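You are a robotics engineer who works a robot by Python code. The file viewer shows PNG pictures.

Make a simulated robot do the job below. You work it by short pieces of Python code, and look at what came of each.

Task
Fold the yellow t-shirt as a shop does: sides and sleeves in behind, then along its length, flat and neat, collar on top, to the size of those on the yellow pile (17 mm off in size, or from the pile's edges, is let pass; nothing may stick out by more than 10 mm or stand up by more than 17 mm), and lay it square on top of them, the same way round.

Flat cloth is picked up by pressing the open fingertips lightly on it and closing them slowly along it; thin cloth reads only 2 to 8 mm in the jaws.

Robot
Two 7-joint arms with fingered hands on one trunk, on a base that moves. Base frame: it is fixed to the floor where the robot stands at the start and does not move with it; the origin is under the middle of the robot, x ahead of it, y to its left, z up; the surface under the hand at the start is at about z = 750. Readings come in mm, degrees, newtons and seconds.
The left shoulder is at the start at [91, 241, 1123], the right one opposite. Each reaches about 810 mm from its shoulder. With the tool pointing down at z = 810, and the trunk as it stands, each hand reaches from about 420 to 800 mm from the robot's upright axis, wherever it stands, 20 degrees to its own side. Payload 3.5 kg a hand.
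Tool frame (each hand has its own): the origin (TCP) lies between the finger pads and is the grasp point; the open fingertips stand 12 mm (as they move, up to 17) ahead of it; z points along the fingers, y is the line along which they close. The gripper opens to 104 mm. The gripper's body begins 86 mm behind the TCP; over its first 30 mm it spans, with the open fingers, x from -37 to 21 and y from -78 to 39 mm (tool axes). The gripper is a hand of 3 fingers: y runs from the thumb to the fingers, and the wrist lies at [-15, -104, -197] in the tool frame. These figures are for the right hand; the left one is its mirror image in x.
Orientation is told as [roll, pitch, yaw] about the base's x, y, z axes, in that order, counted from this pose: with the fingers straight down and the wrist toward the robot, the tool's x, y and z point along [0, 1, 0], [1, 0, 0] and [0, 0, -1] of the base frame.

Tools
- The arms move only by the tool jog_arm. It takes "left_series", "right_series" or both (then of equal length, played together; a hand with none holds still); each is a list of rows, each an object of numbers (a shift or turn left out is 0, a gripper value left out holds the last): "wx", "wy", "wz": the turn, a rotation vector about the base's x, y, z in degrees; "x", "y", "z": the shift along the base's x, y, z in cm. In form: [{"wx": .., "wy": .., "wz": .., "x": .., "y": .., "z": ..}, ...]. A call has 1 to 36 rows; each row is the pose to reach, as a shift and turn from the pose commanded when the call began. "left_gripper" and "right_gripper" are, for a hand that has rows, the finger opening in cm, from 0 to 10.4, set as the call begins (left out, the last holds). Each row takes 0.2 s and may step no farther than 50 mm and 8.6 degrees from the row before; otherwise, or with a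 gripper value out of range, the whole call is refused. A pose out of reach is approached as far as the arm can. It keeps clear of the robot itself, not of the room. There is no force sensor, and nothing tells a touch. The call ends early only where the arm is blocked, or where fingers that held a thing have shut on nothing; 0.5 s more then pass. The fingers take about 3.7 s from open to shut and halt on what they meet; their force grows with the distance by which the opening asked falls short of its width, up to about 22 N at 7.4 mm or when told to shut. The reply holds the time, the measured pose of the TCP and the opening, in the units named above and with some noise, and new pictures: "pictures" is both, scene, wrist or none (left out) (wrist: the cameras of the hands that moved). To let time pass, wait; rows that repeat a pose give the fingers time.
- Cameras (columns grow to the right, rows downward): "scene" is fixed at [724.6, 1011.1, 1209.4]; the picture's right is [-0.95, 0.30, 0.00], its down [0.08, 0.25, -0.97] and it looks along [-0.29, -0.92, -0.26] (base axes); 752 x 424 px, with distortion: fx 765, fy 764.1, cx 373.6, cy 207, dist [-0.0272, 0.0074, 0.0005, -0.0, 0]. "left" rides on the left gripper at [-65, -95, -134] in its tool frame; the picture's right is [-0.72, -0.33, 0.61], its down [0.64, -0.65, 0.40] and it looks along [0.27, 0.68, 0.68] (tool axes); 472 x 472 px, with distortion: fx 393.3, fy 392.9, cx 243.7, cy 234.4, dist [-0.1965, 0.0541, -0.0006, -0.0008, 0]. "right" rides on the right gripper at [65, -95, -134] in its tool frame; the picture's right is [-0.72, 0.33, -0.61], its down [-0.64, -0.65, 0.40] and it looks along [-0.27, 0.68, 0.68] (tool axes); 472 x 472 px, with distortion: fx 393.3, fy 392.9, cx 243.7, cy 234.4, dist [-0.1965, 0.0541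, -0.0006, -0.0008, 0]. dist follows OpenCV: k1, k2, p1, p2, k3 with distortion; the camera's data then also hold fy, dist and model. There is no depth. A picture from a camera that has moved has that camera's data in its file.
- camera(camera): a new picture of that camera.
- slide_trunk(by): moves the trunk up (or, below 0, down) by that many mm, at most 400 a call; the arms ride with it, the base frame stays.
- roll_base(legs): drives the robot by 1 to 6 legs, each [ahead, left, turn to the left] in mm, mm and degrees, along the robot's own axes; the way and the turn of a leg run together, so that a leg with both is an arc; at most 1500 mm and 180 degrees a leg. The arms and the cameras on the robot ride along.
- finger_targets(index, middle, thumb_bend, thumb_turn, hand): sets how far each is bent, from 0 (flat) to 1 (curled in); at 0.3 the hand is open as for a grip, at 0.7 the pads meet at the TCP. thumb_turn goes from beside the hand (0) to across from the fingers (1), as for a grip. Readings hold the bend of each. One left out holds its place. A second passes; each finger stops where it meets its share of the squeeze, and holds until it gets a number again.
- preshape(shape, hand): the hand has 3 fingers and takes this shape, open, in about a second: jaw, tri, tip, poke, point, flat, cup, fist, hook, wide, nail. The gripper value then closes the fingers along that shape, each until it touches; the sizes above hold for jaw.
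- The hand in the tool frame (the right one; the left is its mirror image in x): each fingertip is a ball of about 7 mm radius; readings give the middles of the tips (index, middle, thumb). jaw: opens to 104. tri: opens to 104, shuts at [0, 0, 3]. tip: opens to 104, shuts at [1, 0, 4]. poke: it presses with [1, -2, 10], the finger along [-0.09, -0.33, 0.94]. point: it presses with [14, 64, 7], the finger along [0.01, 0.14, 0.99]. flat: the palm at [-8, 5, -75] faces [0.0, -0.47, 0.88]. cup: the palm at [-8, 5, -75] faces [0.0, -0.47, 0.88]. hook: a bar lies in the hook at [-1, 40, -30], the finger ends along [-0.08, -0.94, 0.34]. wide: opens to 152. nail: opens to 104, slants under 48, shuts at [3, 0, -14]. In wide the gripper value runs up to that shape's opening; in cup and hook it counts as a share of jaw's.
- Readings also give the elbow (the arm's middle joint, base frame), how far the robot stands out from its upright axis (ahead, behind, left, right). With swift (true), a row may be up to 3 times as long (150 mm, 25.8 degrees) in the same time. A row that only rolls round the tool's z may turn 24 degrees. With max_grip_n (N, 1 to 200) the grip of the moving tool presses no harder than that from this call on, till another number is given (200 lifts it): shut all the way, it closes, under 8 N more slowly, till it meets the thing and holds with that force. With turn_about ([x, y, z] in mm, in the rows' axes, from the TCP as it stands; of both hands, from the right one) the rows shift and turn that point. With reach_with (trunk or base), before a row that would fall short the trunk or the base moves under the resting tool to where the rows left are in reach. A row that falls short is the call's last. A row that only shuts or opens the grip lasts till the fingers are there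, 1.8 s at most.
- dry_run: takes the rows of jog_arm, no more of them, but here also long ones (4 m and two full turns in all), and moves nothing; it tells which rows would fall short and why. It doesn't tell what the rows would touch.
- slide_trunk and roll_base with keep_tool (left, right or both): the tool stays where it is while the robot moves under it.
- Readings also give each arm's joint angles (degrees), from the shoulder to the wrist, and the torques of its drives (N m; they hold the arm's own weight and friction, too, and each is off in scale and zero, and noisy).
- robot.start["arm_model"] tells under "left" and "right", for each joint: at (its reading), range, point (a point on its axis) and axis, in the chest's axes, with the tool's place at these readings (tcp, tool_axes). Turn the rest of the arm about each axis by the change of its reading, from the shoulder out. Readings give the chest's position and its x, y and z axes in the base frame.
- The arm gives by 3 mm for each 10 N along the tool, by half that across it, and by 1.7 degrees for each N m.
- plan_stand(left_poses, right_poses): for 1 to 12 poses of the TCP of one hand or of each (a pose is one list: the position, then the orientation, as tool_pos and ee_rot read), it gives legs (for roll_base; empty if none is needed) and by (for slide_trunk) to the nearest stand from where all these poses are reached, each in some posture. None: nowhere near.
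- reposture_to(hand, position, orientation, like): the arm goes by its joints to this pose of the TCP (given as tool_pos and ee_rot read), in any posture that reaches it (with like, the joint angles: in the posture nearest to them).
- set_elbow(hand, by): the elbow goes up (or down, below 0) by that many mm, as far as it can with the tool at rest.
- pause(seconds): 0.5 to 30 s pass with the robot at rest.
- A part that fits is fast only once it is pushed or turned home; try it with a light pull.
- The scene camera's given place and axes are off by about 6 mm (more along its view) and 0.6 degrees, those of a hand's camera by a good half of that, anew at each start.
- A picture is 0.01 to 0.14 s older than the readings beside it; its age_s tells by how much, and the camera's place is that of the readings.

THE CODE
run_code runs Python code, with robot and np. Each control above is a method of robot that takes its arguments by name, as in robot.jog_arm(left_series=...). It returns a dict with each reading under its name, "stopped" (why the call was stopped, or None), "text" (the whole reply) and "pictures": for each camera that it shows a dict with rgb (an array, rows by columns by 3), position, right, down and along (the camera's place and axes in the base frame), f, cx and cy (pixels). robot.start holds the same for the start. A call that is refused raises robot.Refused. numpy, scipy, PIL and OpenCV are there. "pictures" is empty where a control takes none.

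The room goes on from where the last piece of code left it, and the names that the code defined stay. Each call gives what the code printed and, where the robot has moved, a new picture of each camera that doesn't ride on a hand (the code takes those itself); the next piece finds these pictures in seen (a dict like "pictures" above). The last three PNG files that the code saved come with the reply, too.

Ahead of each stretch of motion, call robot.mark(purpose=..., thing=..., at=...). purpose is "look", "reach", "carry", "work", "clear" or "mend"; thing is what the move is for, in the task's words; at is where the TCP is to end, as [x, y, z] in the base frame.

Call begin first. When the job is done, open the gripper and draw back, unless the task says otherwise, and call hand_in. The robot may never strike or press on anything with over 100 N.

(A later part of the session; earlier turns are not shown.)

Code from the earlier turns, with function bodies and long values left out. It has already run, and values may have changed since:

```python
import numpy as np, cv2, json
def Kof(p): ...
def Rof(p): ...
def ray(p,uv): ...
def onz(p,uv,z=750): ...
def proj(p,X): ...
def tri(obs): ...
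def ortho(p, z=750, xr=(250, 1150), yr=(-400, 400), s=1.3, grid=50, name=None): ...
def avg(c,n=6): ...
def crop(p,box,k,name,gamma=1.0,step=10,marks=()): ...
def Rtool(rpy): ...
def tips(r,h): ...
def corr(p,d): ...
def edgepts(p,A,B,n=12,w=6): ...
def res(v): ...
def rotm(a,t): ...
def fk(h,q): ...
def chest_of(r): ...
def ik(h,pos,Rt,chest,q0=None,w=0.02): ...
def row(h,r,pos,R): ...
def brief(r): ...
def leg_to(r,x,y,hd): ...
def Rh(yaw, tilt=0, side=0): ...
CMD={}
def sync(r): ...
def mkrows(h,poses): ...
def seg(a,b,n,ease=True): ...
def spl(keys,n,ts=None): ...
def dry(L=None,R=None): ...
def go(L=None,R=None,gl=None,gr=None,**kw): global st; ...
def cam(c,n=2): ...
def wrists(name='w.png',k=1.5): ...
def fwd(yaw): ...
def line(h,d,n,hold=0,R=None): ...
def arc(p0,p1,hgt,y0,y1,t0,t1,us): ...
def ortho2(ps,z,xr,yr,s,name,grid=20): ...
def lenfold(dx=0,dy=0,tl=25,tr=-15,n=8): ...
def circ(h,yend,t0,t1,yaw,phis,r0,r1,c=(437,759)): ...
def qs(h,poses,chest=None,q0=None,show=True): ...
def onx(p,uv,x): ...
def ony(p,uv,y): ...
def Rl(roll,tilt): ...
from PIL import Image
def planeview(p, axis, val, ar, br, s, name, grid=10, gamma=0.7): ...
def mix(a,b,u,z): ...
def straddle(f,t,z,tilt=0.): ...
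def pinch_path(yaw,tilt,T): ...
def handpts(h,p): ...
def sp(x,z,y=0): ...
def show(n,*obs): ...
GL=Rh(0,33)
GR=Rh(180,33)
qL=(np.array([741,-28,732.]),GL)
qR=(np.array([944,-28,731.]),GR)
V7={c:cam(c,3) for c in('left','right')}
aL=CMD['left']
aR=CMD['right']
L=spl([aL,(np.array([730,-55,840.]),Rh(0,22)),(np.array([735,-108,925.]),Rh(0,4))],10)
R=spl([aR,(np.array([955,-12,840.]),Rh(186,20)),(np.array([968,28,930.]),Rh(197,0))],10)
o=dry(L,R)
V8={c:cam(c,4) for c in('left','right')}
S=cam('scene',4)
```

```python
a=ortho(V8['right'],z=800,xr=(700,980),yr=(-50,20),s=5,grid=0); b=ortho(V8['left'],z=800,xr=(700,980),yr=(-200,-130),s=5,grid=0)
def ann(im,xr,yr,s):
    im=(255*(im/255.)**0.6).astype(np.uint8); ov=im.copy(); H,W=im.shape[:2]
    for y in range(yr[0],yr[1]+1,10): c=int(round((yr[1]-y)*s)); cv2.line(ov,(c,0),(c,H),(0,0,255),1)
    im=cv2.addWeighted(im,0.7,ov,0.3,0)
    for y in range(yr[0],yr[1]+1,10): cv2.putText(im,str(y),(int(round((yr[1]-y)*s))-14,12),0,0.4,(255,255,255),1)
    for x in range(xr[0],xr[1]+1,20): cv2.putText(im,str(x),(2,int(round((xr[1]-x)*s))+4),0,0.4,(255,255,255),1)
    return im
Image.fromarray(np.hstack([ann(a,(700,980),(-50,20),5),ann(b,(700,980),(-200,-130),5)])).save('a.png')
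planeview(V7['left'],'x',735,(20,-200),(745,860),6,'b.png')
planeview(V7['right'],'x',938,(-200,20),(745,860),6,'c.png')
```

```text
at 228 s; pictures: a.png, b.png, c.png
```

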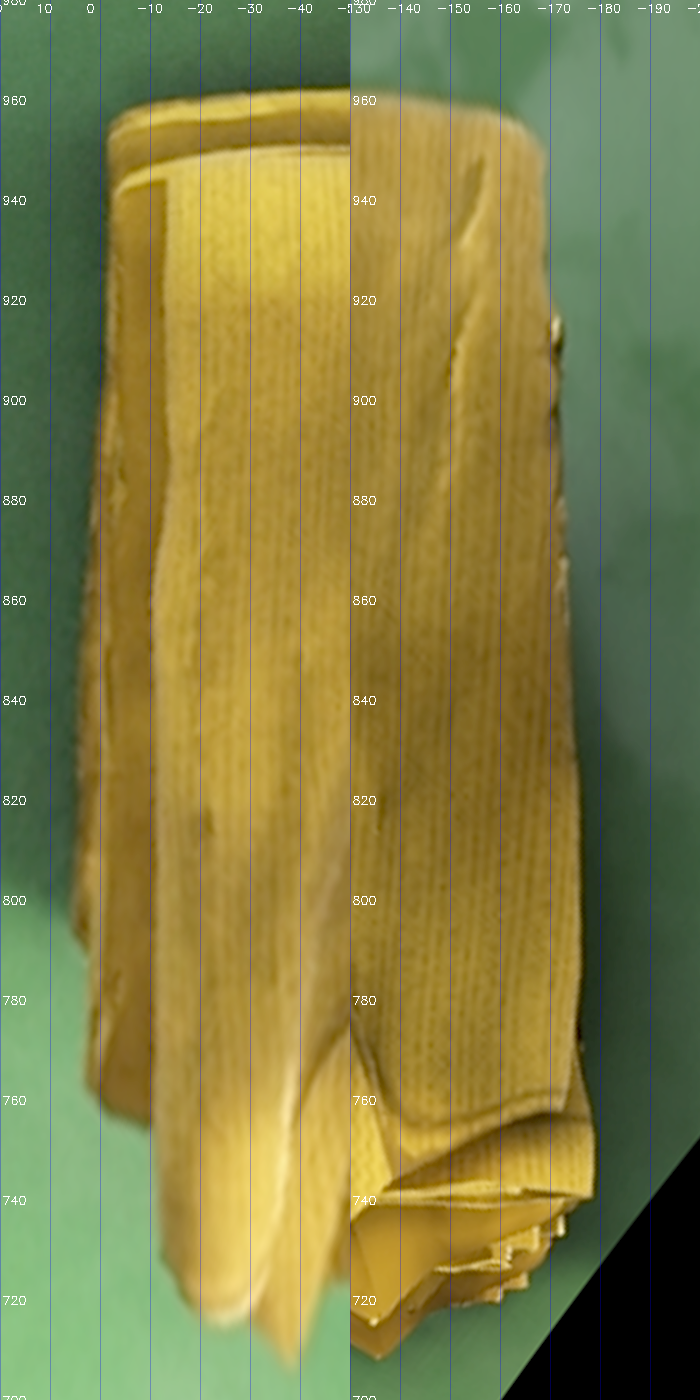

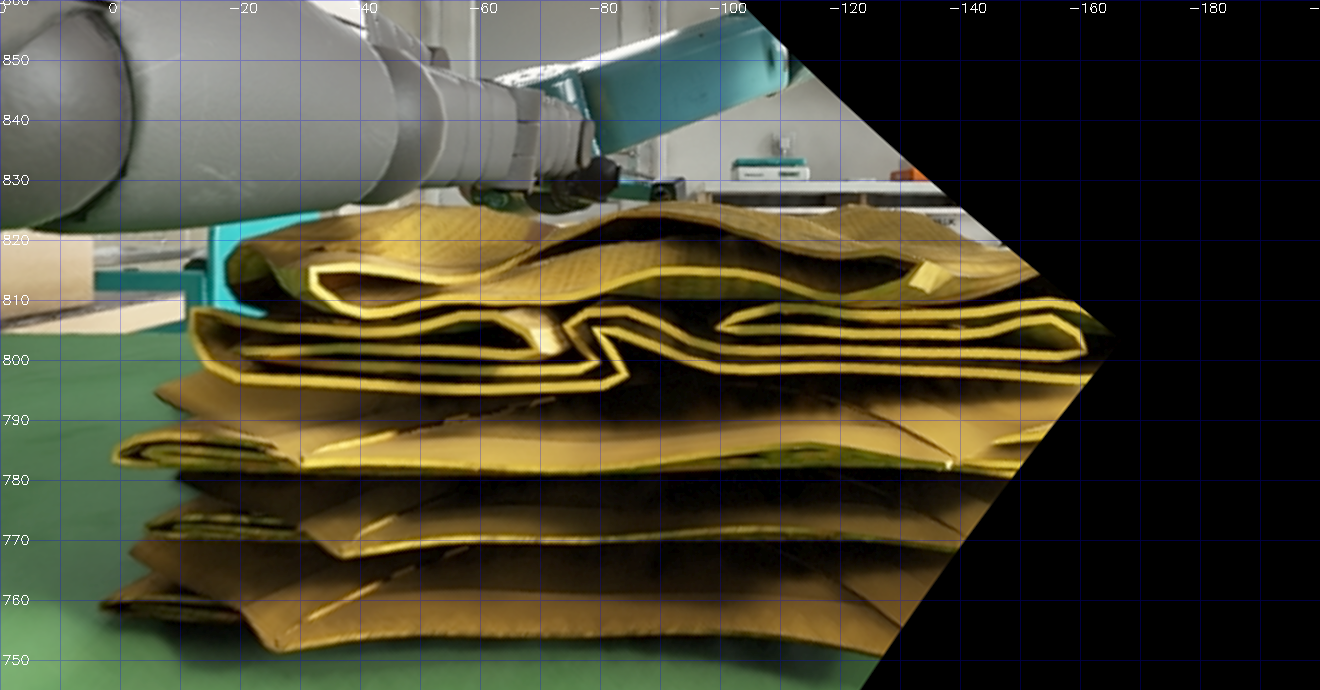

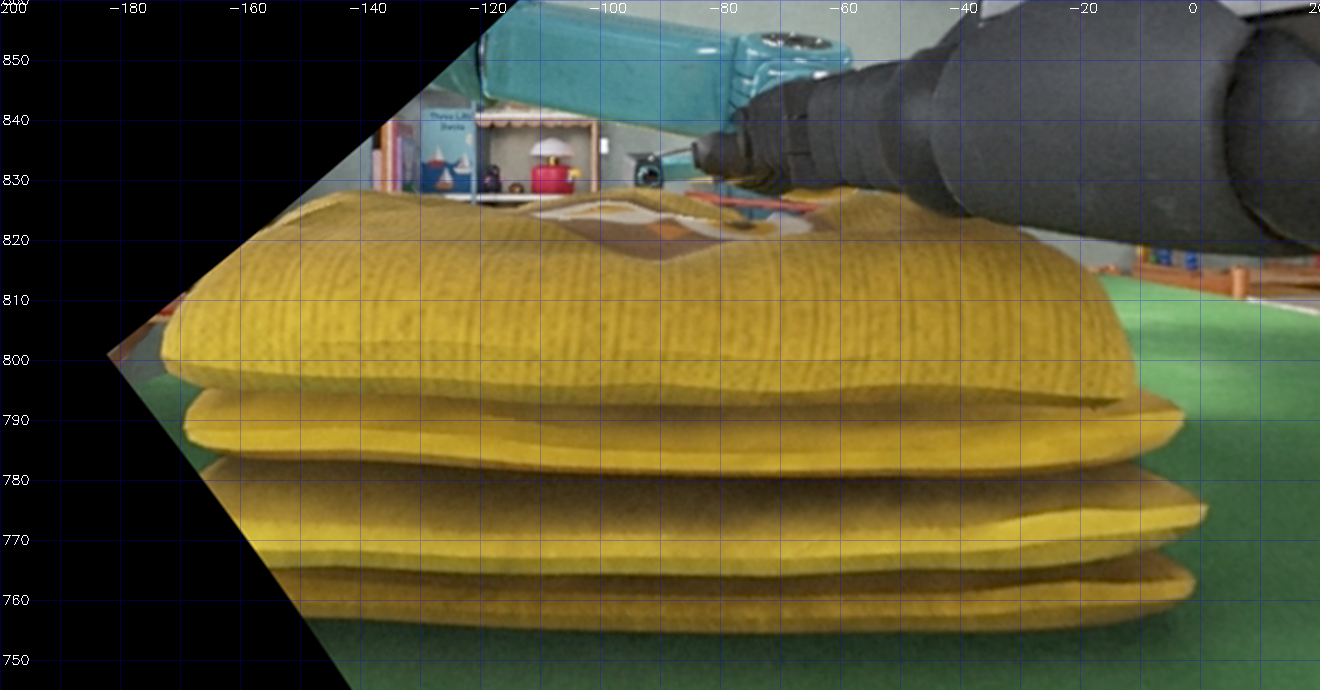

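```python
robot.mark(purpose='clear',thing='yellow t-shirt',at=[660,-150,965])
st=robot.preshape(shape='jaw',hand='left'); st=robot.preshape(shape='jaw',hand='right')
L=seg(CMD['left'],(np.array([660,-150,965.]),Rh(12,4)),8); R=seg(CMD['right'],(np.array([1050,-110,965.]),Rh(168,0)),8)
o=dry(L,R)
if 'every row' in o['text']: go(L,R,gl=104,gr=104)
V9=wrists()
S9=cam('scene',4); crop(S9,(0,200,260,400),5,'s.png',0.7,20)
d=np.abs(S9['rgb'][265:365,0:160].astype(float)-S['rgb'][265:365,0:160].astype(float)); print('pile picture change',d.mean().round(2))
```

```text
every row is in reach
left fingertips at the last pose, as now bent (base frame): [[719.0, -144.0, 966.0], [716.0, -127.0, 965.0], [602.0, -163.0, 959.0]]
right fingertips at the last pose, as now bent (base frame): [[990.0, -103.0, 963.0], [994.0, -87.0, 961.0], [1103.0, -127.0, 962.0]]
t 232.2; stopped None; left_tool_pos [659.8, -150.3, 964.7]; left_ee_rot [0.0, -4.1, 11.8]; left_opening 103.8; right_tool_pos [1050.4, -110.0, 965.1]; right_ee_rot [-0.1, 0.0, 168.2]; right_opening 101.8; robot x, y, heading [860.2, -565.6, 90.8]; chest position [855.9, -495.2, 1128.4]; 
  left err [-0.2 -0.3 -0.3] tips [[718.9, -144.4, 965.4], [716.0, -127.4, 964.7], [601.1, -162.8, 958.7]] tool [[-6.3, 59.0, 3.5], [10.9, 59.5, 4.3], [-0.2, -60.3, 1.7]] q [84.2, 68.0, -63.7, 122.6, 108.6, -65.1, -28.1]
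  right err [0.4 0.  0.1] tips [[992.2, -104.5, 961.9], [995.3, -87.3, 961.2], [1108.7, -121.6, 963.4]] tool [[6.5, 58.1, 3.2], [-10.9, 58.6, 3.9], [-0.6, -59.4, 1.7]] q [117.4, 64.2, -101.9, 114.7, -63.5, 57.1, 146.6]
pile picture change 1.69
at 232 s; pictures: scene, w.png, s.png
```

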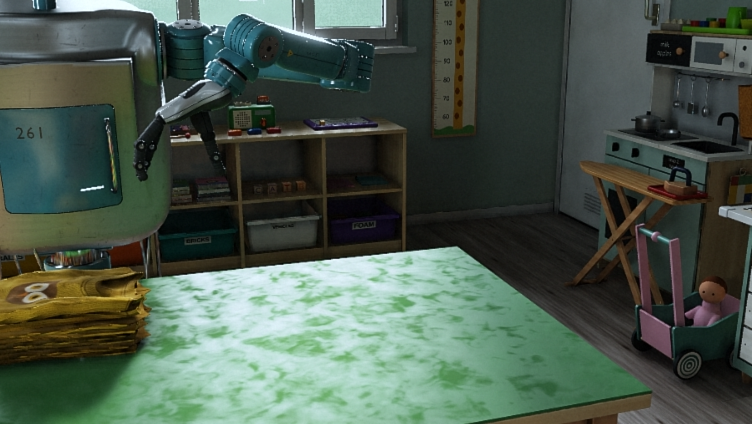

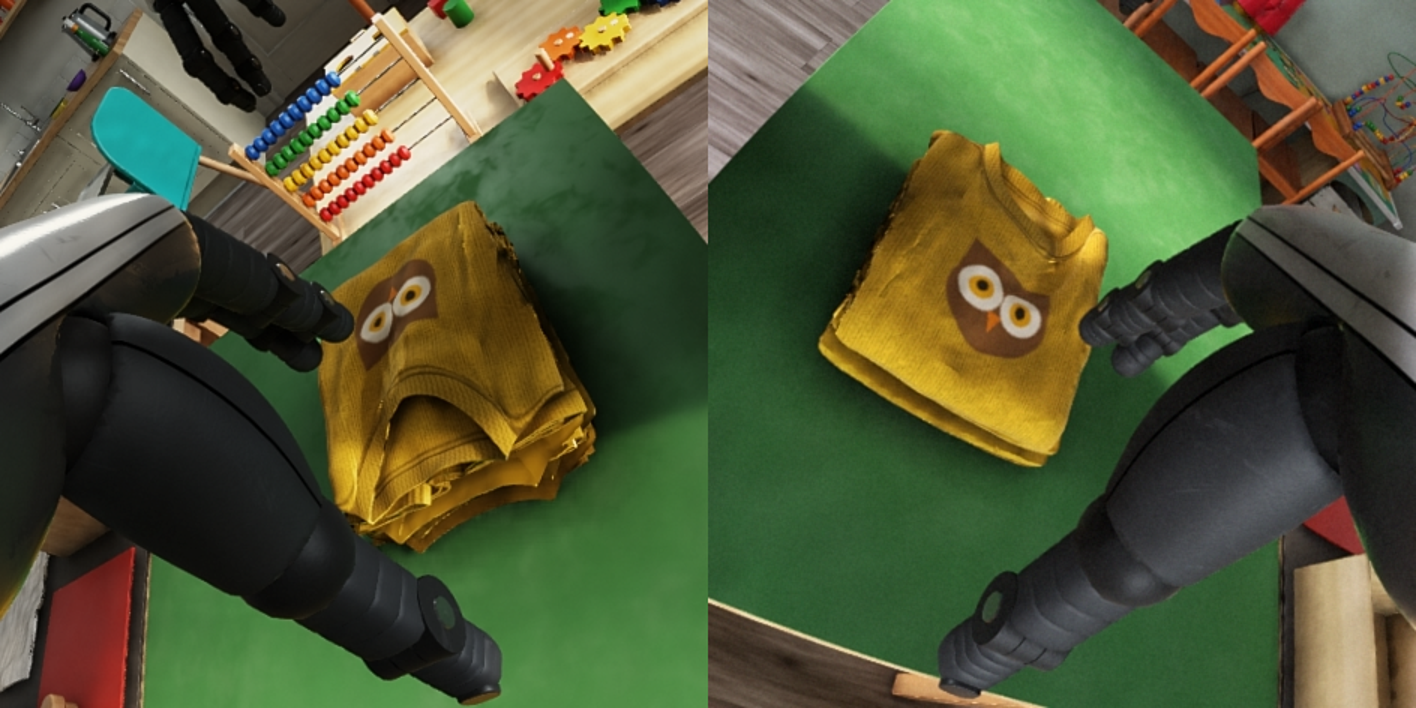

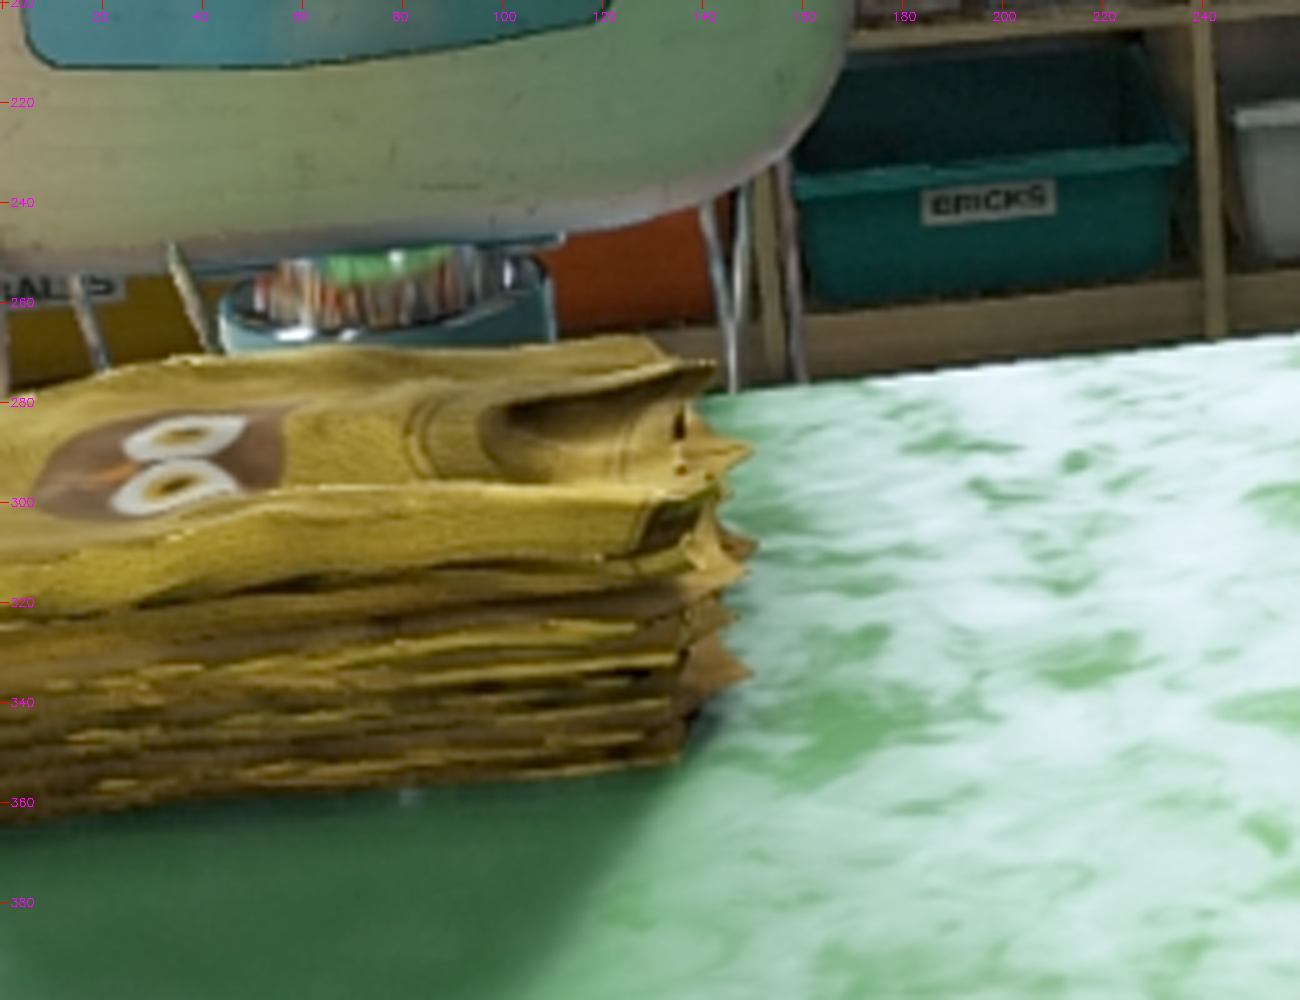

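Request:
hand_in()

```text
Handed in.
```

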